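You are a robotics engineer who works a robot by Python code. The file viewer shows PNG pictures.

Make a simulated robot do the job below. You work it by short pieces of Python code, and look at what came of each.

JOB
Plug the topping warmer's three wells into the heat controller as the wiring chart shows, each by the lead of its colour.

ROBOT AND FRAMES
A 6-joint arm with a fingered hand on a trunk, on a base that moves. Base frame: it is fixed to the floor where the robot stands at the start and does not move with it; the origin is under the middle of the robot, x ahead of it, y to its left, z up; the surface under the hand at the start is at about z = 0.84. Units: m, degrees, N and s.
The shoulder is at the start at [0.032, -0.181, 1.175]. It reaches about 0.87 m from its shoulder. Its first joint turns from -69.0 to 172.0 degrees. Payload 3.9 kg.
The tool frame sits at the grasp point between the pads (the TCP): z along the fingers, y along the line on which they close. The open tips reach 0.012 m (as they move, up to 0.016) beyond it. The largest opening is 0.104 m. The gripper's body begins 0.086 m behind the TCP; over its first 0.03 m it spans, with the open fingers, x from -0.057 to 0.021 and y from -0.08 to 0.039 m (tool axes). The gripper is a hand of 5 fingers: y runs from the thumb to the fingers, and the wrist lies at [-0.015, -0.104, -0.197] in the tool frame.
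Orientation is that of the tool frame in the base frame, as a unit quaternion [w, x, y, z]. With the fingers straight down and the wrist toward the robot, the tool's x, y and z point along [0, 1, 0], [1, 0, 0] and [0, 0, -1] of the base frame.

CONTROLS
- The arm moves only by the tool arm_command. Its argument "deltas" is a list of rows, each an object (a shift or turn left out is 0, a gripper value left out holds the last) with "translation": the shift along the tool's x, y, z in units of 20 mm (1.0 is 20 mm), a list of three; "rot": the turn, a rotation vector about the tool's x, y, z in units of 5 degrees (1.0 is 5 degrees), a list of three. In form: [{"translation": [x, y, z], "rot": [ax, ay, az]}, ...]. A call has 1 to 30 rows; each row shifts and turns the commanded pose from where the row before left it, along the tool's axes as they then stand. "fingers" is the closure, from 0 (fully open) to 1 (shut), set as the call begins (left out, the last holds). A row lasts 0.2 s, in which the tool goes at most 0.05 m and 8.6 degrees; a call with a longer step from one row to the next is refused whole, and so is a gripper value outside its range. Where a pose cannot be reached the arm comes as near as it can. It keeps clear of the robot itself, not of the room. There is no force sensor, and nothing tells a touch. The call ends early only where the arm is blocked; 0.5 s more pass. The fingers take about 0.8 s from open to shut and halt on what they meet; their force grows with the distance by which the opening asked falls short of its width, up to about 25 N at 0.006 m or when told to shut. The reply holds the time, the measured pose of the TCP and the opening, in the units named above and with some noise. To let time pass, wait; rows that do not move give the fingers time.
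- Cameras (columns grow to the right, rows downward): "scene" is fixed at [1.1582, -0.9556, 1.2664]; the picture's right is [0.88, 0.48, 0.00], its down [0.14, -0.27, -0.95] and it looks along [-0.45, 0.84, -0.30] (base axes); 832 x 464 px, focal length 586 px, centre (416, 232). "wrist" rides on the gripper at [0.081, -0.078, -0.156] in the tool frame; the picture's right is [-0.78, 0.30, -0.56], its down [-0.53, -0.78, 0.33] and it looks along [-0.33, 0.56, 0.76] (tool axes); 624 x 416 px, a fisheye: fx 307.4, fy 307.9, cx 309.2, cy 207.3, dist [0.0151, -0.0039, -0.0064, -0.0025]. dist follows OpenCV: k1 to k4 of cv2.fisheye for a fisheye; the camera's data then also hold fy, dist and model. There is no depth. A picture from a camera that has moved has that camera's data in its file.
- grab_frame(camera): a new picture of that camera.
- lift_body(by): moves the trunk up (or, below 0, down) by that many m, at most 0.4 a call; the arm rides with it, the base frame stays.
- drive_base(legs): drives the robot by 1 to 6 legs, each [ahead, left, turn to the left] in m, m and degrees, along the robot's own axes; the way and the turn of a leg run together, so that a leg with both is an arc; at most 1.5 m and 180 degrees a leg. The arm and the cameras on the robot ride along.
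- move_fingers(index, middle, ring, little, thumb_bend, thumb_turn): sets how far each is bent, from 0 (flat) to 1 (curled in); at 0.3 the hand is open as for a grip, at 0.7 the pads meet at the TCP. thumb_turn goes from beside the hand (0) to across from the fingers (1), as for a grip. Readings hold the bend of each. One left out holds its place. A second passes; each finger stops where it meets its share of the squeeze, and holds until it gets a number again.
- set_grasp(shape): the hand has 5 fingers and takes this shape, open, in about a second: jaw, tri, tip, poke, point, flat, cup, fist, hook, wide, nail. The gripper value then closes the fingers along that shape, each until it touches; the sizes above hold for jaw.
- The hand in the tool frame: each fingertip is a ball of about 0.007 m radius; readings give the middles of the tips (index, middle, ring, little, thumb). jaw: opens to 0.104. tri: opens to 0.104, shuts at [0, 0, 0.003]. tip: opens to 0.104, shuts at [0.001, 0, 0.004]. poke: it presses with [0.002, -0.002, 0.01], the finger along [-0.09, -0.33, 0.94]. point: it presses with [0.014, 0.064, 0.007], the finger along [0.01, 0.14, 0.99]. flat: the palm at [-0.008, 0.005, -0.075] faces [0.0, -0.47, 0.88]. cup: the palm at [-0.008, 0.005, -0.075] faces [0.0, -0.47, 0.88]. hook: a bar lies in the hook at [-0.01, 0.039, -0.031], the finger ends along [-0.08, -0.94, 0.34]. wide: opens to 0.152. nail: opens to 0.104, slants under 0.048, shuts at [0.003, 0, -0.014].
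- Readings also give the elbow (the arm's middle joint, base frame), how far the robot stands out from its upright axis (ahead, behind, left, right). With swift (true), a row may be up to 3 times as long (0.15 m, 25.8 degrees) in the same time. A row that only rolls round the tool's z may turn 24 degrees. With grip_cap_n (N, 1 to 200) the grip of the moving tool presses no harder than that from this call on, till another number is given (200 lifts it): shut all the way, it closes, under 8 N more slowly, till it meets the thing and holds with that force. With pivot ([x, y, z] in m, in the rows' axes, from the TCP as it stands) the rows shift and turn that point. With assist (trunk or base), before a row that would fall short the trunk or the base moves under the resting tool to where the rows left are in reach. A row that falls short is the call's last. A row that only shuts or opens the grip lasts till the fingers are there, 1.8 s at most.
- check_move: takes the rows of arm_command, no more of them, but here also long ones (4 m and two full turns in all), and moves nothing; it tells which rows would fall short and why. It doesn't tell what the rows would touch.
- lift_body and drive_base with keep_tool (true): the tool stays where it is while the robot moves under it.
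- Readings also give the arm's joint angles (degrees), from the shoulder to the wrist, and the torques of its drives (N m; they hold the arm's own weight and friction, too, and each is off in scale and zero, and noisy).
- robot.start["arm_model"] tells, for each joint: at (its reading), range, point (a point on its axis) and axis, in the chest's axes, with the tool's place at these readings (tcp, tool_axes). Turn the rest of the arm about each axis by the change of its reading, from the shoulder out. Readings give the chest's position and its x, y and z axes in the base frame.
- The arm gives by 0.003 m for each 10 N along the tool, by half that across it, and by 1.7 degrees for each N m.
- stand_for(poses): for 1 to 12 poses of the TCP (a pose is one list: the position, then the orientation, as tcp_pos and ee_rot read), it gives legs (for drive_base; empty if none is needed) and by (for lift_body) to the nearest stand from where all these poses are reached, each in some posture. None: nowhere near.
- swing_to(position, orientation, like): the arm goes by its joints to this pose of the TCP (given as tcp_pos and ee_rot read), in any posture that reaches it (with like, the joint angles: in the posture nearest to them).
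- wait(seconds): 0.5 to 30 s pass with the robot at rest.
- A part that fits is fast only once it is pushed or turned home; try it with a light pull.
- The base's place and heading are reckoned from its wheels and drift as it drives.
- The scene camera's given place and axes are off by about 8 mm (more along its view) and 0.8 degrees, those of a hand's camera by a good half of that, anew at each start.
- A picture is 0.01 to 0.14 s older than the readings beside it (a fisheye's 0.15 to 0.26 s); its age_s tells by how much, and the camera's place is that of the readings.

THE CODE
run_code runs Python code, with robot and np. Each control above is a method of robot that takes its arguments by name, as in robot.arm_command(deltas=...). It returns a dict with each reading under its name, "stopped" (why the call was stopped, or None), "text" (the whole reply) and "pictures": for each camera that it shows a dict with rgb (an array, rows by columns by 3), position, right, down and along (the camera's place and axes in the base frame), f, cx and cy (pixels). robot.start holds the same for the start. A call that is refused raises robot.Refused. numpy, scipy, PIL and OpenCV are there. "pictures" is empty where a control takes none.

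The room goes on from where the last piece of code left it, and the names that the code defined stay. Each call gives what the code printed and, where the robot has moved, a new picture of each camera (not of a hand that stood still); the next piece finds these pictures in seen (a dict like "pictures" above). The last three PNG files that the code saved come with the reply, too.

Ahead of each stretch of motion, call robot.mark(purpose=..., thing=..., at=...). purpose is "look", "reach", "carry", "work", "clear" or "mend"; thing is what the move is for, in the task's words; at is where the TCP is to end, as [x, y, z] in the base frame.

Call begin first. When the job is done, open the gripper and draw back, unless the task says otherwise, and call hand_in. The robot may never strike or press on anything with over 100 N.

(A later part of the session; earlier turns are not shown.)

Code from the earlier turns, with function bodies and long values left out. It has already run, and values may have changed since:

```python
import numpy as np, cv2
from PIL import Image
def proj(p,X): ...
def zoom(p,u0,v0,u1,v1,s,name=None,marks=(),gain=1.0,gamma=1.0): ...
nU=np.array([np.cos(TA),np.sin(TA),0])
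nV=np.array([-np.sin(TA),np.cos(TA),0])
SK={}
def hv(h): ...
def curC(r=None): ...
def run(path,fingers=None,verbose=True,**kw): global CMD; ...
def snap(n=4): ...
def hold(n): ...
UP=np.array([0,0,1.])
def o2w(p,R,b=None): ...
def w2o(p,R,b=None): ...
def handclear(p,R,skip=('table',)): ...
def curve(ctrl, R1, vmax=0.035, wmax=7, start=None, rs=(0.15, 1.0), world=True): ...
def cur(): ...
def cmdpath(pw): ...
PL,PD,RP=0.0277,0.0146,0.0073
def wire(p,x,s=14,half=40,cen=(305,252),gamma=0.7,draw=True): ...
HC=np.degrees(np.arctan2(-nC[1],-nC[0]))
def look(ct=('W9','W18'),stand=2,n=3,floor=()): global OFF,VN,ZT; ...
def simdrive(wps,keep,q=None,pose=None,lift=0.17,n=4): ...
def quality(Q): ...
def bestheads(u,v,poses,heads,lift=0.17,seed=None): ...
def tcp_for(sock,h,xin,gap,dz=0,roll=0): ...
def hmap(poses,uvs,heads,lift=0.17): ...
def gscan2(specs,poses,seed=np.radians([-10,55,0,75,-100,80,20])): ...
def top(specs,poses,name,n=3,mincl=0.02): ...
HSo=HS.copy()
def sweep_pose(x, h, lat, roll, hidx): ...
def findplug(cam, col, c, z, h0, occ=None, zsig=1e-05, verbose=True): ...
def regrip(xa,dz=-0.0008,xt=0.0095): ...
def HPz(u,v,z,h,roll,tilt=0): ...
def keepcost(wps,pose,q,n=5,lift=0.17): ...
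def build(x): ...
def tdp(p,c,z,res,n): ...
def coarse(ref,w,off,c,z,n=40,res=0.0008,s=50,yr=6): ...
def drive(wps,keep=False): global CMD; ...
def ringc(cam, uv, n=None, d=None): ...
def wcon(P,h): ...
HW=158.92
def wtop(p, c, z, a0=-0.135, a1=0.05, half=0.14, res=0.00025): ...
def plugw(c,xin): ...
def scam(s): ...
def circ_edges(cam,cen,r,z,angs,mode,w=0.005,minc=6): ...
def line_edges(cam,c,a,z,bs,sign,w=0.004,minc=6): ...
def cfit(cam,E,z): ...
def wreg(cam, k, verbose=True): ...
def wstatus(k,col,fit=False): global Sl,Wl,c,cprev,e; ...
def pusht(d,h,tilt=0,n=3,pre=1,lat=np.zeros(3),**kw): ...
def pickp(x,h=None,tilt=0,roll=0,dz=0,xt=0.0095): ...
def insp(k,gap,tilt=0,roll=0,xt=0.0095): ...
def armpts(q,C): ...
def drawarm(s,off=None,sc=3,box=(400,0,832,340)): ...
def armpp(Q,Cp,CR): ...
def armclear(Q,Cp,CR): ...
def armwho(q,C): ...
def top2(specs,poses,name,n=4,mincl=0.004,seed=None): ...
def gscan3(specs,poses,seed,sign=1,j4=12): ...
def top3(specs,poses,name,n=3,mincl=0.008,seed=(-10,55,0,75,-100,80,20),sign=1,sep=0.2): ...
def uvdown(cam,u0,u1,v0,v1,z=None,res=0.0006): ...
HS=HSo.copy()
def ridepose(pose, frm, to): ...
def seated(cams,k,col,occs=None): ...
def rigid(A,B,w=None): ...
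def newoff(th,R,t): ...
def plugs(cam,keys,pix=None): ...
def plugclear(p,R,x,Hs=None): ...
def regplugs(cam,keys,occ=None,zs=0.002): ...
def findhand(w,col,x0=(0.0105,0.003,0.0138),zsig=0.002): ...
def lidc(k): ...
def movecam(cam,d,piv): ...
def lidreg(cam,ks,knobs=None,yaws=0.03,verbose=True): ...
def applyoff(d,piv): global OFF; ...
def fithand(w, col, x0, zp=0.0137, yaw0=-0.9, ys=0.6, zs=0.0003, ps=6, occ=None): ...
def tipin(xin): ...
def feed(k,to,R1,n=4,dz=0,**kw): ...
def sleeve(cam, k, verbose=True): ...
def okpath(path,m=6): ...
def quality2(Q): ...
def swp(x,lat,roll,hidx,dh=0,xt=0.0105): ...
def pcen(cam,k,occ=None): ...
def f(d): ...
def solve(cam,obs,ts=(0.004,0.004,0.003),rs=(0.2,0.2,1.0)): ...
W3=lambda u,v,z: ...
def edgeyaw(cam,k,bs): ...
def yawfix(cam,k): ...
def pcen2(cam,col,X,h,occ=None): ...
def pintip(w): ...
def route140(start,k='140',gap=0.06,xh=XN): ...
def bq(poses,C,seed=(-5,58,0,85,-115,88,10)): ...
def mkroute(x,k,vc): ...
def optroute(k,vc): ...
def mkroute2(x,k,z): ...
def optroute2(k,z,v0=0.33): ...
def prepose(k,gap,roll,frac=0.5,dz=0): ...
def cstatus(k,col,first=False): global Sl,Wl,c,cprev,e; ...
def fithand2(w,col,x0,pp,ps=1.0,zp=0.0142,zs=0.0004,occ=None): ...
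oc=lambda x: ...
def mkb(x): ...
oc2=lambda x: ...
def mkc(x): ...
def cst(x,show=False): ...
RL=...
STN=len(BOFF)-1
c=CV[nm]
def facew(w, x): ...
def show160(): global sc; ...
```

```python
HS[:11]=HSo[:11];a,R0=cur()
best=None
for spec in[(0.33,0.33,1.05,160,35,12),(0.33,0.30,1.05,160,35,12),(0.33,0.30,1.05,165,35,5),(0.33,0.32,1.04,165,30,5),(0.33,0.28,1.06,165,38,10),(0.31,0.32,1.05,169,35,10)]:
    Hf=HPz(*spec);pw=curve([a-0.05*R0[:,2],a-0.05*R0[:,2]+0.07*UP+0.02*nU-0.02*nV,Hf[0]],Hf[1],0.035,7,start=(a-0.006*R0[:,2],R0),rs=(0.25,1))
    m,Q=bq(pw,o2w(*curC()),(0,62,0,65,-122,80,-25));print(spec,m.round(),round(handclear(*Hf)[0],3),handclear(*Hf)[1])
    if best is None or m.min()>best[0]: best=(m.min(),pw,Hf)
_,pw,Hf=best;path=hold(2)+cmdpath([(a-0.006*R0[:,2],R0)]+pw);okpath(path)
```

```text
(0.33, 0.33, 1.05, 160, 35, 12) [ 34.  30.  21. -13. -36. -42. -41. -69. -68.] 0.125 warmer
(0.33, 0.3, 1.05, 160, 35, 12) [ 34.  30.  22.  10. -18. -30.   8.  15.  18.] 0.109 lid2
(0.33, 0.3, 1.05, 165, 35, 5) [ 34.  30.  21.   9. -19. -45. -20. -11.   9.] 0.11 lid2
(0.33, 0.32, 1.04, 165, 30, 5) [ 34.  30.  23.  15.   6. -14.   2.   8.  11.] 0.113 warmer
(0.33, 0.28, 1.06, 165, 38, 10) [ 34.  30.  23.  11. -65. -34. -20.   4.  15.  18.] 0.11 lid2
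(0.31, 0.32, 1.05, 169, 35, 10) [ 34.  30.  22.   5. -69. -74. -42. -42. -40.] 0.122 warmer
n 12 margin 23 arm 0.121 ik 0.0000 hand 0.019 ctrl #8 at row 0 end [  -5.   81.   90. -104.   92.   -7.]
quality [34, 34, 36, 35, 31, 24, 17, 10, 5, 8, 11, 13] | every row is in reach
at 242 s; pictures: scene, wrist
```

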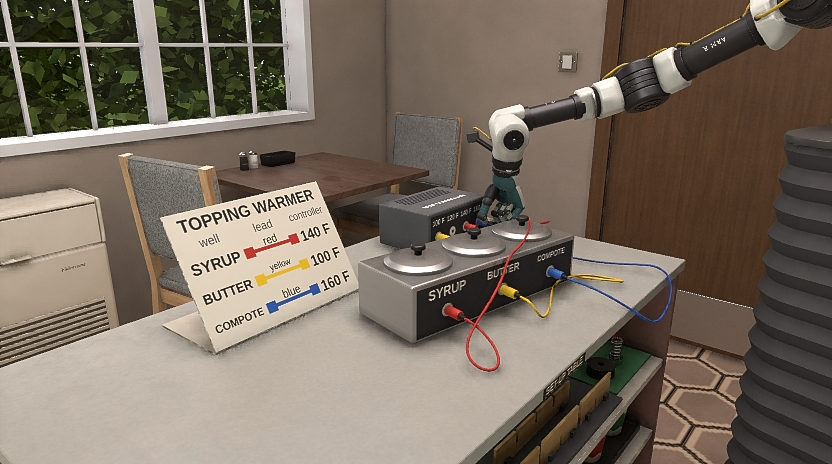

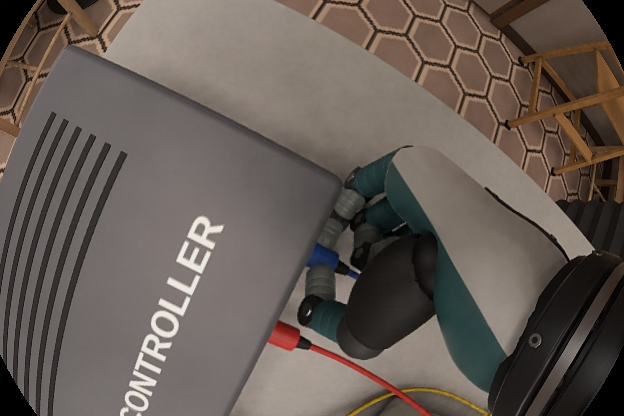

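```python
best=None
for spec in[(0.31,0.32,1.05,169,22,12),(0.30,0.30,1.05,169,24,14),(0.30,0.33,1.04,169,20,14),(0.31,0.30,1.05,165,25,10),(0.29,0.31,1.04,169,24,12),(0.32,0.31,1.04,169,22,8)]:
    Hf=HPz(*spec);pw=curve([a-0.045*R0[:,2],a-0.045*R0[:,2]+0.06*UP+0.015*nU-0.025*nV,Hf[0]],Hf[1],0.035,7,start=(a-0.006*R0[:,2],R0),rs=(0.2,0.9))
    m,Q=bq(pw,o2w(*curC()),(0,62,0,65,-122,80,-25));rl=min(float((np.linalg.norm((HS[:,:3]@R_.T+p_)[:,None]-RL[None],axis=2).min(1)-HS[:,3]).min()) for p_,R_ in pw)
    print(spec,m.round(),round(handclear(*Hf)[0],3),handclear(*Hf)[1],round(rl,3))
    if best is None or m.min()>best[0]: best=(m.min(),pw,Hf)
_,pw,Hf=best;path=hold(2)+cmdpath([(a-0.006*R0[:,2],R0)]+pw);okpath(path)
```

```text
(0.31, 0.32, 1.05, 169, 22, 12) [34. 31. 28. 26. 20. 13.  8.  5.  3.] 0.125 lid2 0.043
(0.3, 0.3, 1.05, 169, 24, 14) [34. 31. 28. 27. 21. 14.  8.  4.  2.] 0.12 lid2 0.043
(0.3, 0.33, 1.04, 169, 20, 14) [34. 31. 28. 22. 14.  8.  5.  3.] 0.121 lid2 0.043
(0.31, 0.3, 1.05, 165, 25, 10) [34. 31. 28. 26. 20. 13.  8.  4.  2.] 0.117 lid2 0.043
(0.29, 0.31, 1.04, 169, 24, 12) [34. 31. 27. 25. 18. 12.  8.  6.] 0.117 warmer 0.043
(0.32, 0.31, 1.04, 169, 22, 8) [34. 31. 28. 25. 18. 11.  6.  3.  1.] 0.111 lid2 0.043
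n 11 margin 6 arm 0.121 ik 0.0000 hand 0.019 ctrl #8 at row 0 end [  13.   67.   84. -129.  109.  -17.]
quality [34, 34, 36, 35, 31, 28, 25, 18, 12, 8, 6] | every row is in reach
at 242 s; pictures: scene, wrist
```

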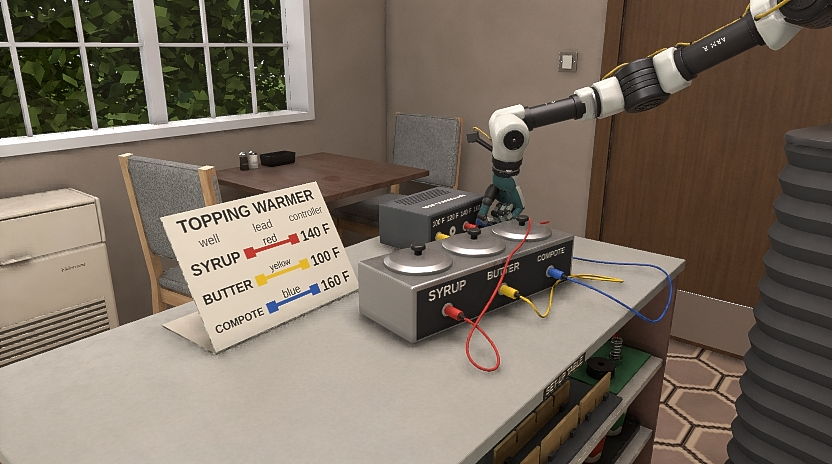

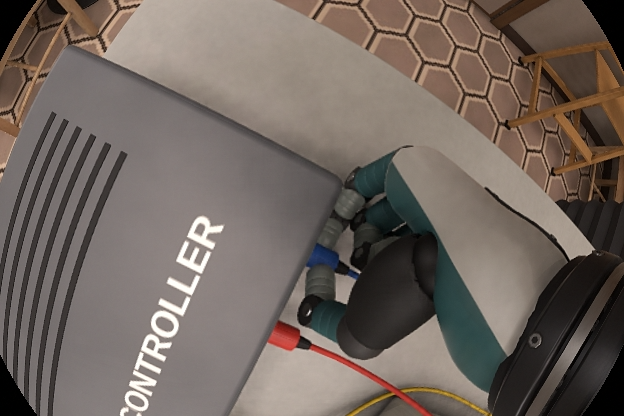

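```python
best=None
for spec in[(0.30,0.325,1.04,169,27,12),(0.30,0.31,1.04,169,29,12),(0.30,0.335,1.04,169,25,12),(0.30,0.30,1.045,169,31,12)]:
    Hf=HPz(*spec);pw=curve([a-0.045*R0[:,2],a-0.045*R0[:,2]+0.06*UP+0.015*nU-0.025*nV,Hf[0]],Hf[1],0.035,7,start=(a-0.006*R0[:,2],R0),rs=(0.2,0.9))
    m,Q=bq(pw,o2w(*curC()),(0,62,0,65,-122,80,-25));print(spec,m.round())
    if best is None or m.min()>best[0]: best=(m.min(),pw,Hf)
_,pw,Hf=best;path=hold(2)+cmdpath([(a-0.006*R0[:,2],R0)]+pw)
if okpath(path,8):
    robot.mark(purpose='clear',thing='blue plug in the 160 F socket',at=[float(x) for x in w2o(*Hf)[0]])
    run(path[:7],fingers=0.75,grip_cap_n=200);run(path[7:],fingers=0)
    Wl,Sl=snap(12);zoom(Sl,410,175,700,385,5,'a.png',gamma=0.8)
```

```text
(0.3, 0.325, 1.04, 169, 27, 12) [34. 30. 25. 21. 19. 18. 18. 18.]
(0.3, 0.31, 1.04, 169, 29, 12) [35. 31. 27. 22. 20. 19. 20. 18. 16.]
(0.3, 0.335, 1.04, 169, 25, 12) [34. 31. 26. 23. 20. 18. 17. 17.]
(0.3, 0.3, 1.045, 169, 31, 12) [34. 31. 26. 21. 18. 18. 20. 19. 17.]
n 11 margin 17 arm 0.121 ik 0.0000 hand 0.019 ctrl #8 at row 0 end [   1.   77.   88. -116.   98.  -10.]
quality [34, 34, 36, 35, 31, 26, 23, 20, 19, 19, 17] | every row is in reach
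t 244.6 stop None tcp [0.7192 0.1959 0.9698] err mm [-2.4  3.   1.6] rot err [-0.03  0.3  -0.06] open 0.0267
   joints [-8.4, 76.6, 0.0, 75.2, -114.1, 82.6, -20.0] tq [6.36, 16.31, 0.83, 0.55, 0.6, 0.05, 0.02]
t 245.7 stop None tcp [0.7722 0.1536 1.0405] err mm [-1.2  2.2  2.7] rot err [ 0.02 -0.06 -0.15] open 0.104
   joints [-0.6, 78.6, 0.0, 88.7, -113.7, 96.7, -9.5] tq [6.86, 16.13, 1.03, 1.03, 0.71, 0.15, 0.03]
at 246 s; pictures: scene, wrist, a.png
```

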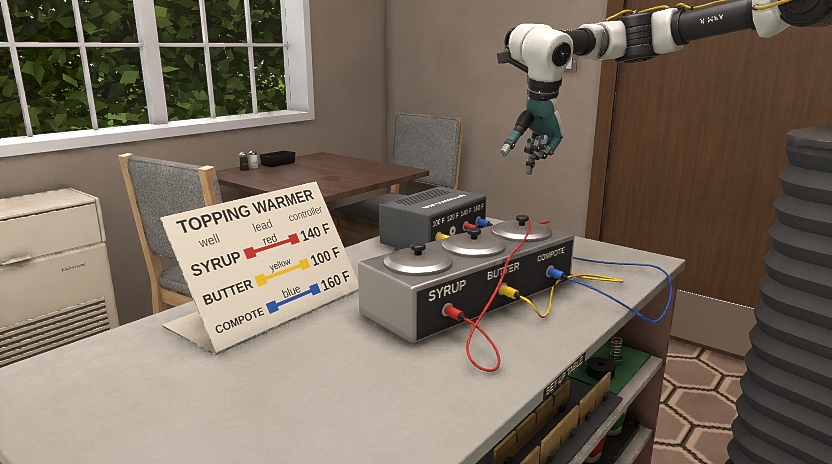

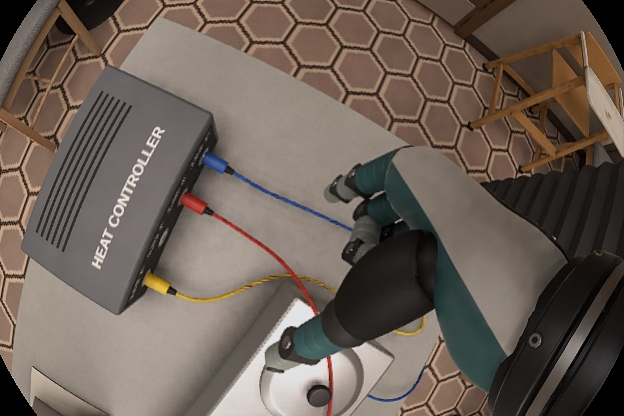

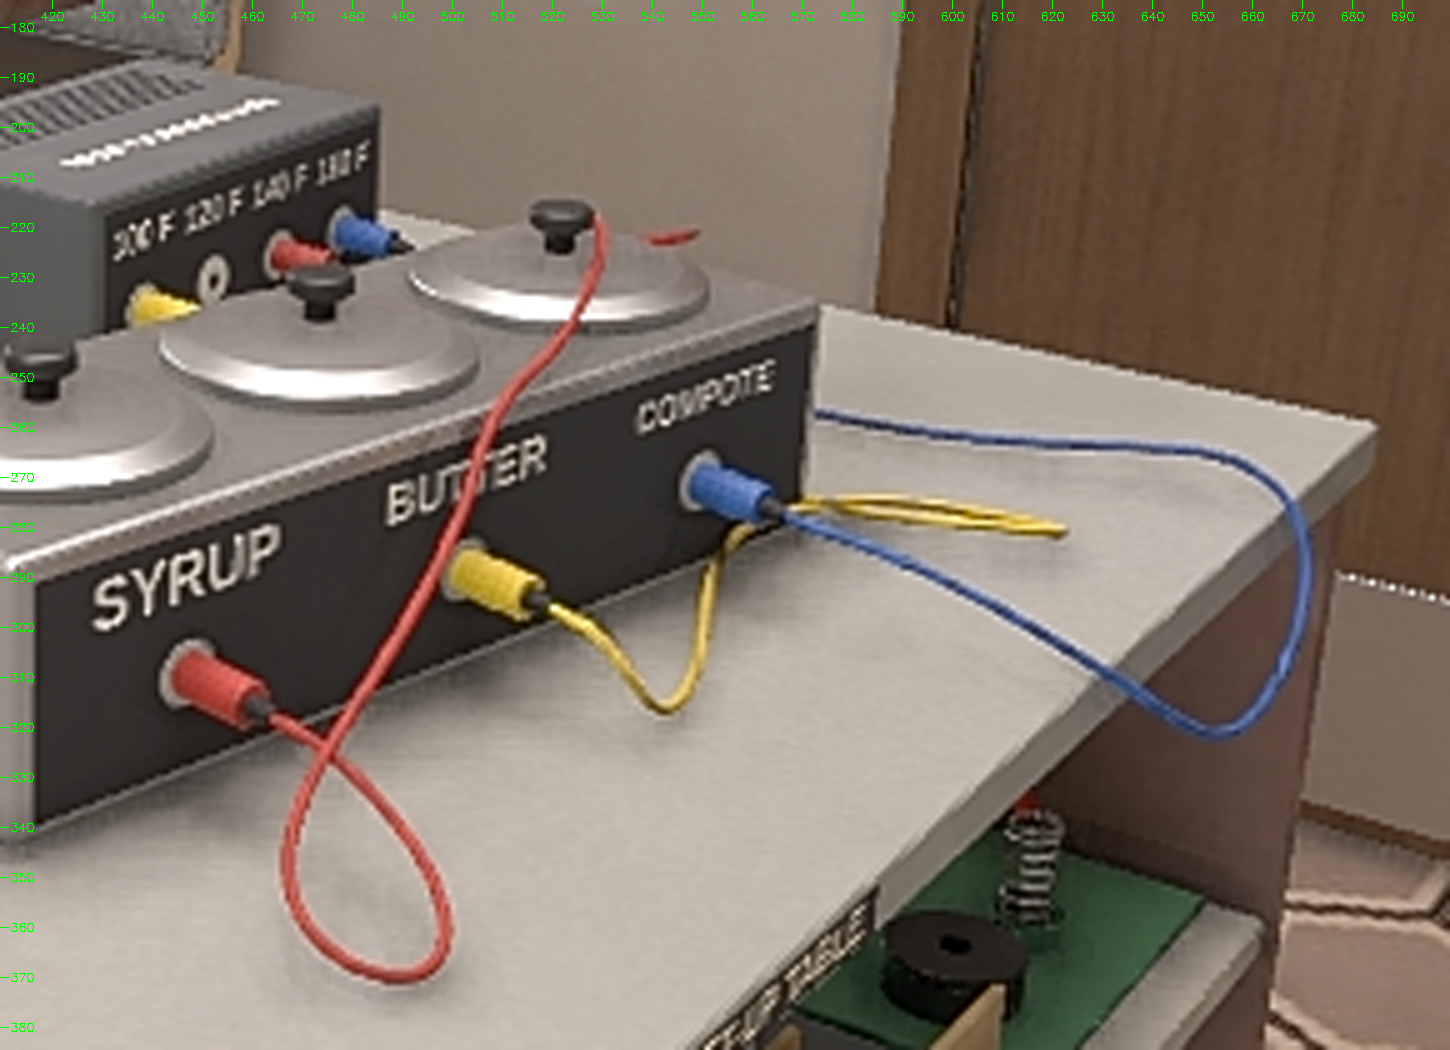

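```python
nm,c=look(ct=('W9','W18','WG1'),stand=STN,n=10)
for k in('100','140','160'): sleeve(c,k)
sc=scam(Sl);ims=[]
for k in('100','140','160'):
    x=np.r_[SK[k]-PL/2*hv(HC),HC,0,0,PL,PD];ims.append(wire(c,x,10,25,cen=proj(c,x[:3]),gamma=0.65))
ims2=[]
for k in('syrup','butter','compote'):
    x=np.r_[SK[k]-PL/2*hv(HW),HW,0,0,PL,PD];ims2.append(wire(sc,x,10,25,cen=proj(sc,x[:3]),gamma=0.75))
Image.fromarray(np.vstack([np.hstack(ims),np.hstack(ims2)])).save('a.png')
s0=robot.start['pictures']['scene']['rgb'];df=np.abs(s0.astype(float)*(Sl['rgb'].mean()/s0.mean())-Sl['rgb']).max(2)
Image.fromarray(np.vstack([np.hstack([s0,Sl['rgb']]),np.hstack([np.dstack([np.clip(df*3,0,255).astype(np.uint8)]*3),((s0.astype(float)+Sl['rgb'])/2).astype(np.uint8)])])).save('b.png')
# the controller's face, straightened
ys,zs=np.meshgrid(np.arange(-0.04,0.19,0.0002),np.arange(0.05,-0.035,-0.0002));X=SK['100']+ys[...,None]*hv(HC-90)+zs[...,None]*UP+0.001*hv(HC)
uv=proj(c,X.reshape(-1,3)).reshape(ys.shape+(2,)).astype(np.float32);o=cv2.remap(c['rgb'],uv[...,0],uv[...,1],cv2.INTER_CUBIC);Image.fromarray(((o/255.)**0.6*255).astype(np.uint8)).save('c.png')
```

```text
W9 W45 18 [ 0.0021 -0.0014] [0.0026 0.0005]
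W18 W45 15 [ 0.0021 -0.0014] [0.0001 0.0002]
WG1 W45 13 [ 0.0022 -0.0013] [0.0001 0.0002]
it 4 mount deg [0.32 0.71 0.17] mm [0.9 0.4 6.2] sd [0.5 0.5 0.8] heights [0.8409 0.9354] [0.001  0.0008]
base [[0.0, -0.0, 0.0], [1.2, -0.6, -0.0], [3.4, 9.5, 0.5], [-19.1, 18.4, -2.7], [-16.9, 13.1, -2.2], [-14.9, 25.7, -3.6], [-16.9, 28.1, -3.7]]
W44 [ 0.01 -0.   -0.1 ] [-2.1  0.3  0.7] | W45 [ 0.01 -0.02  0.01] [-2.2  1.1 -1. ] | 
large: {'cFR:W0': 2.9}
100 sleeve end 37.4 mm lat -0.4 (contrast 164)
140 sleeve end 37.5 mm lat 2.0 (contrast 103)
160 sleeve end 37.8 mm lat 2.0 (contrast 70)
at 246 s; pictures: a.png, b.png, c.png
```

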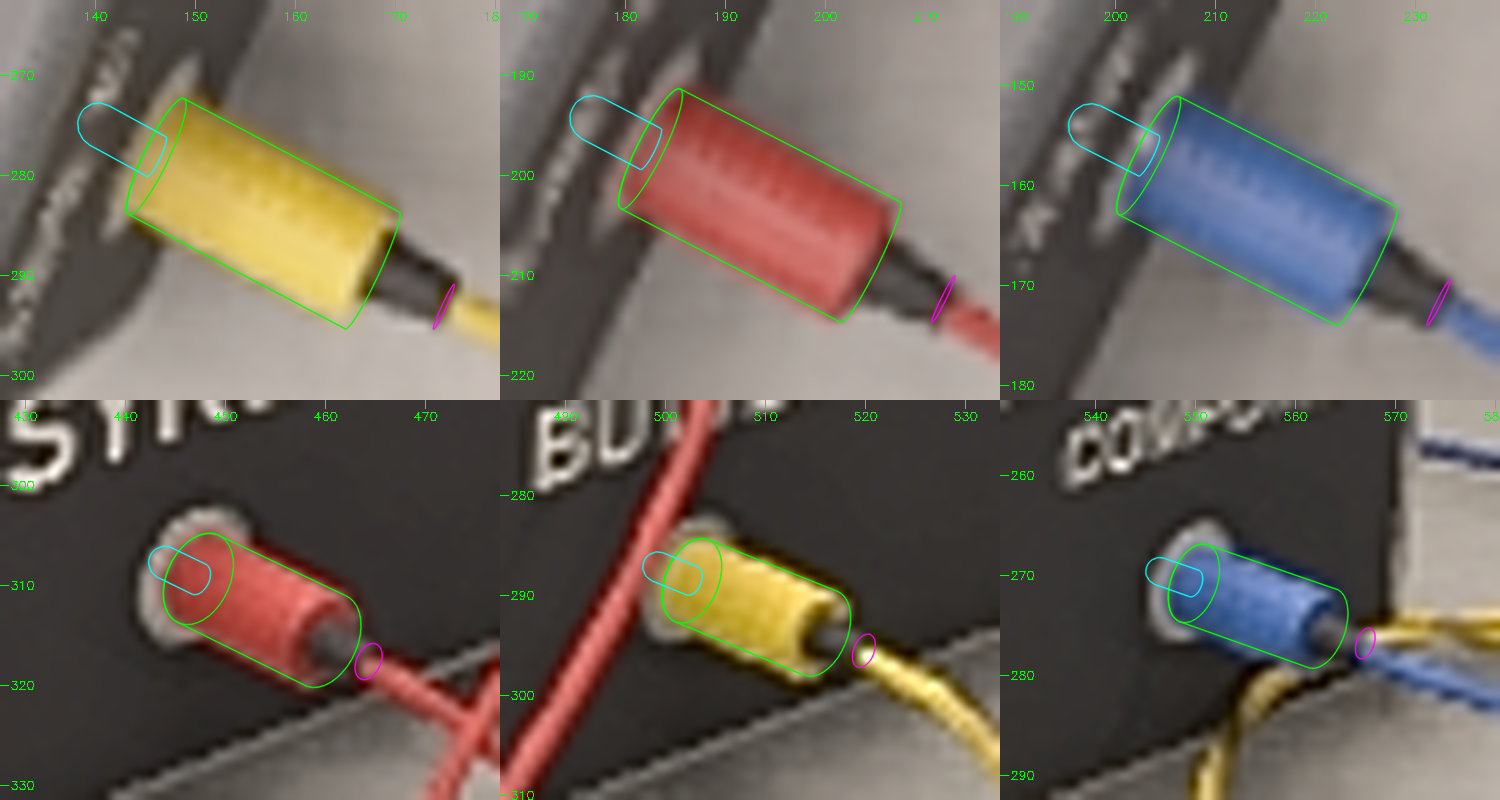

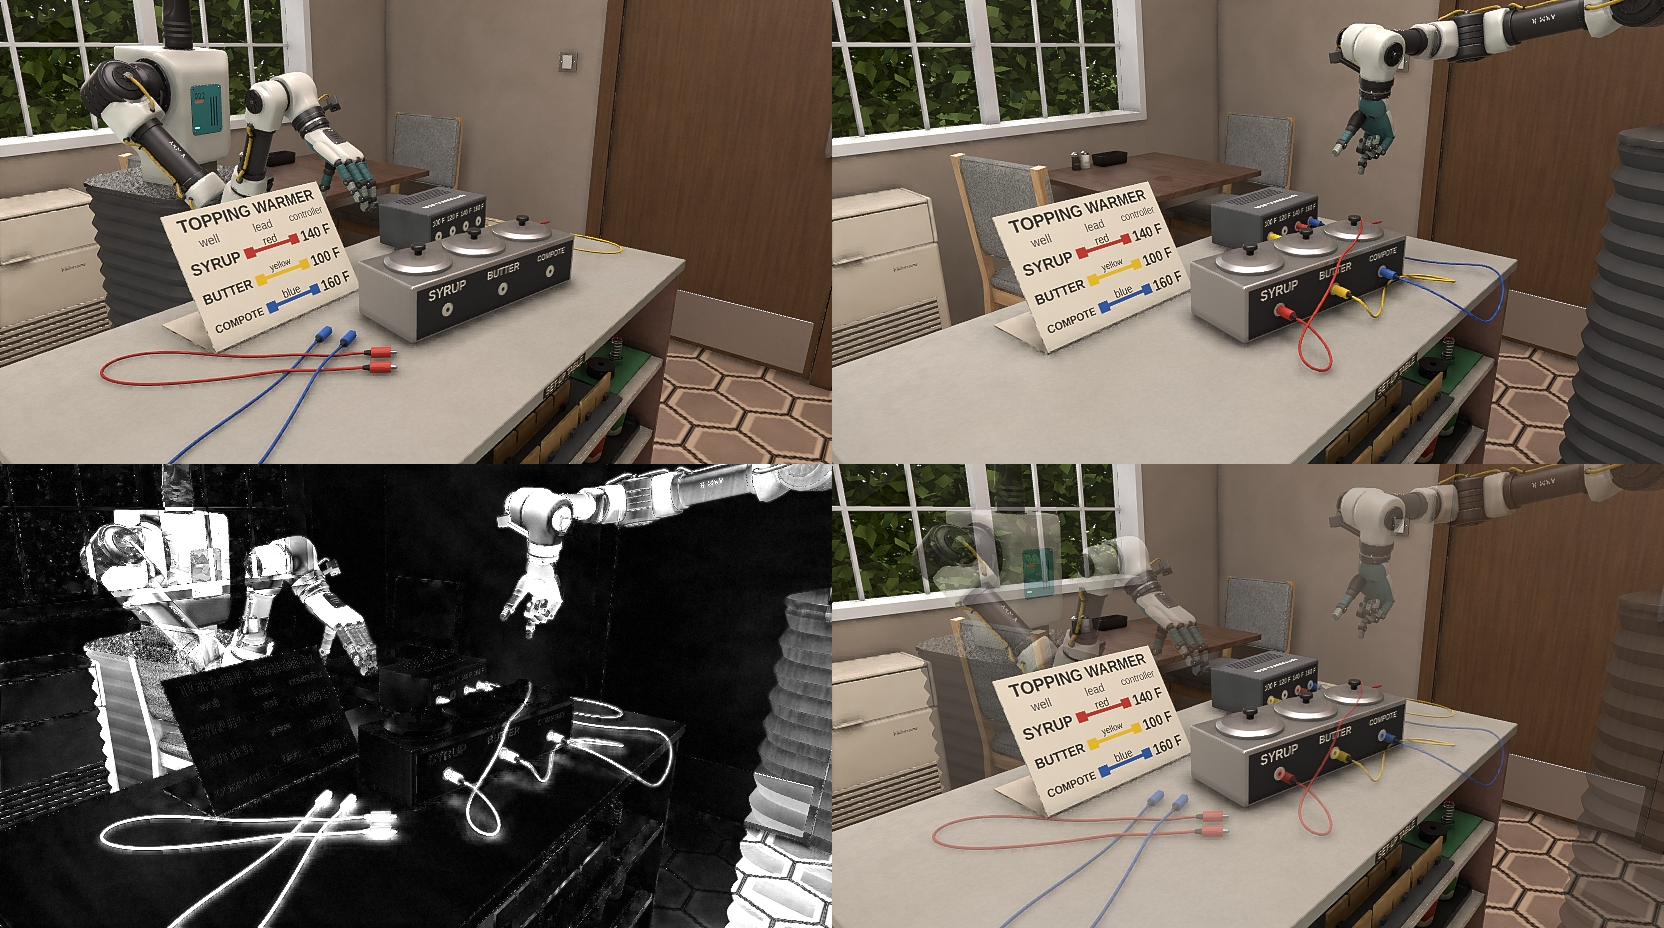

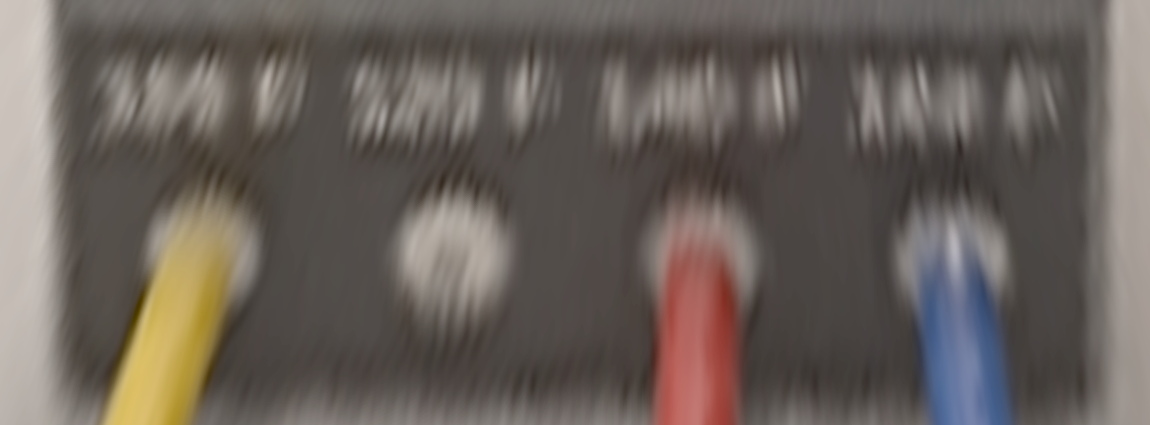

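Request:
hand_in()

```text
Handed in.
```

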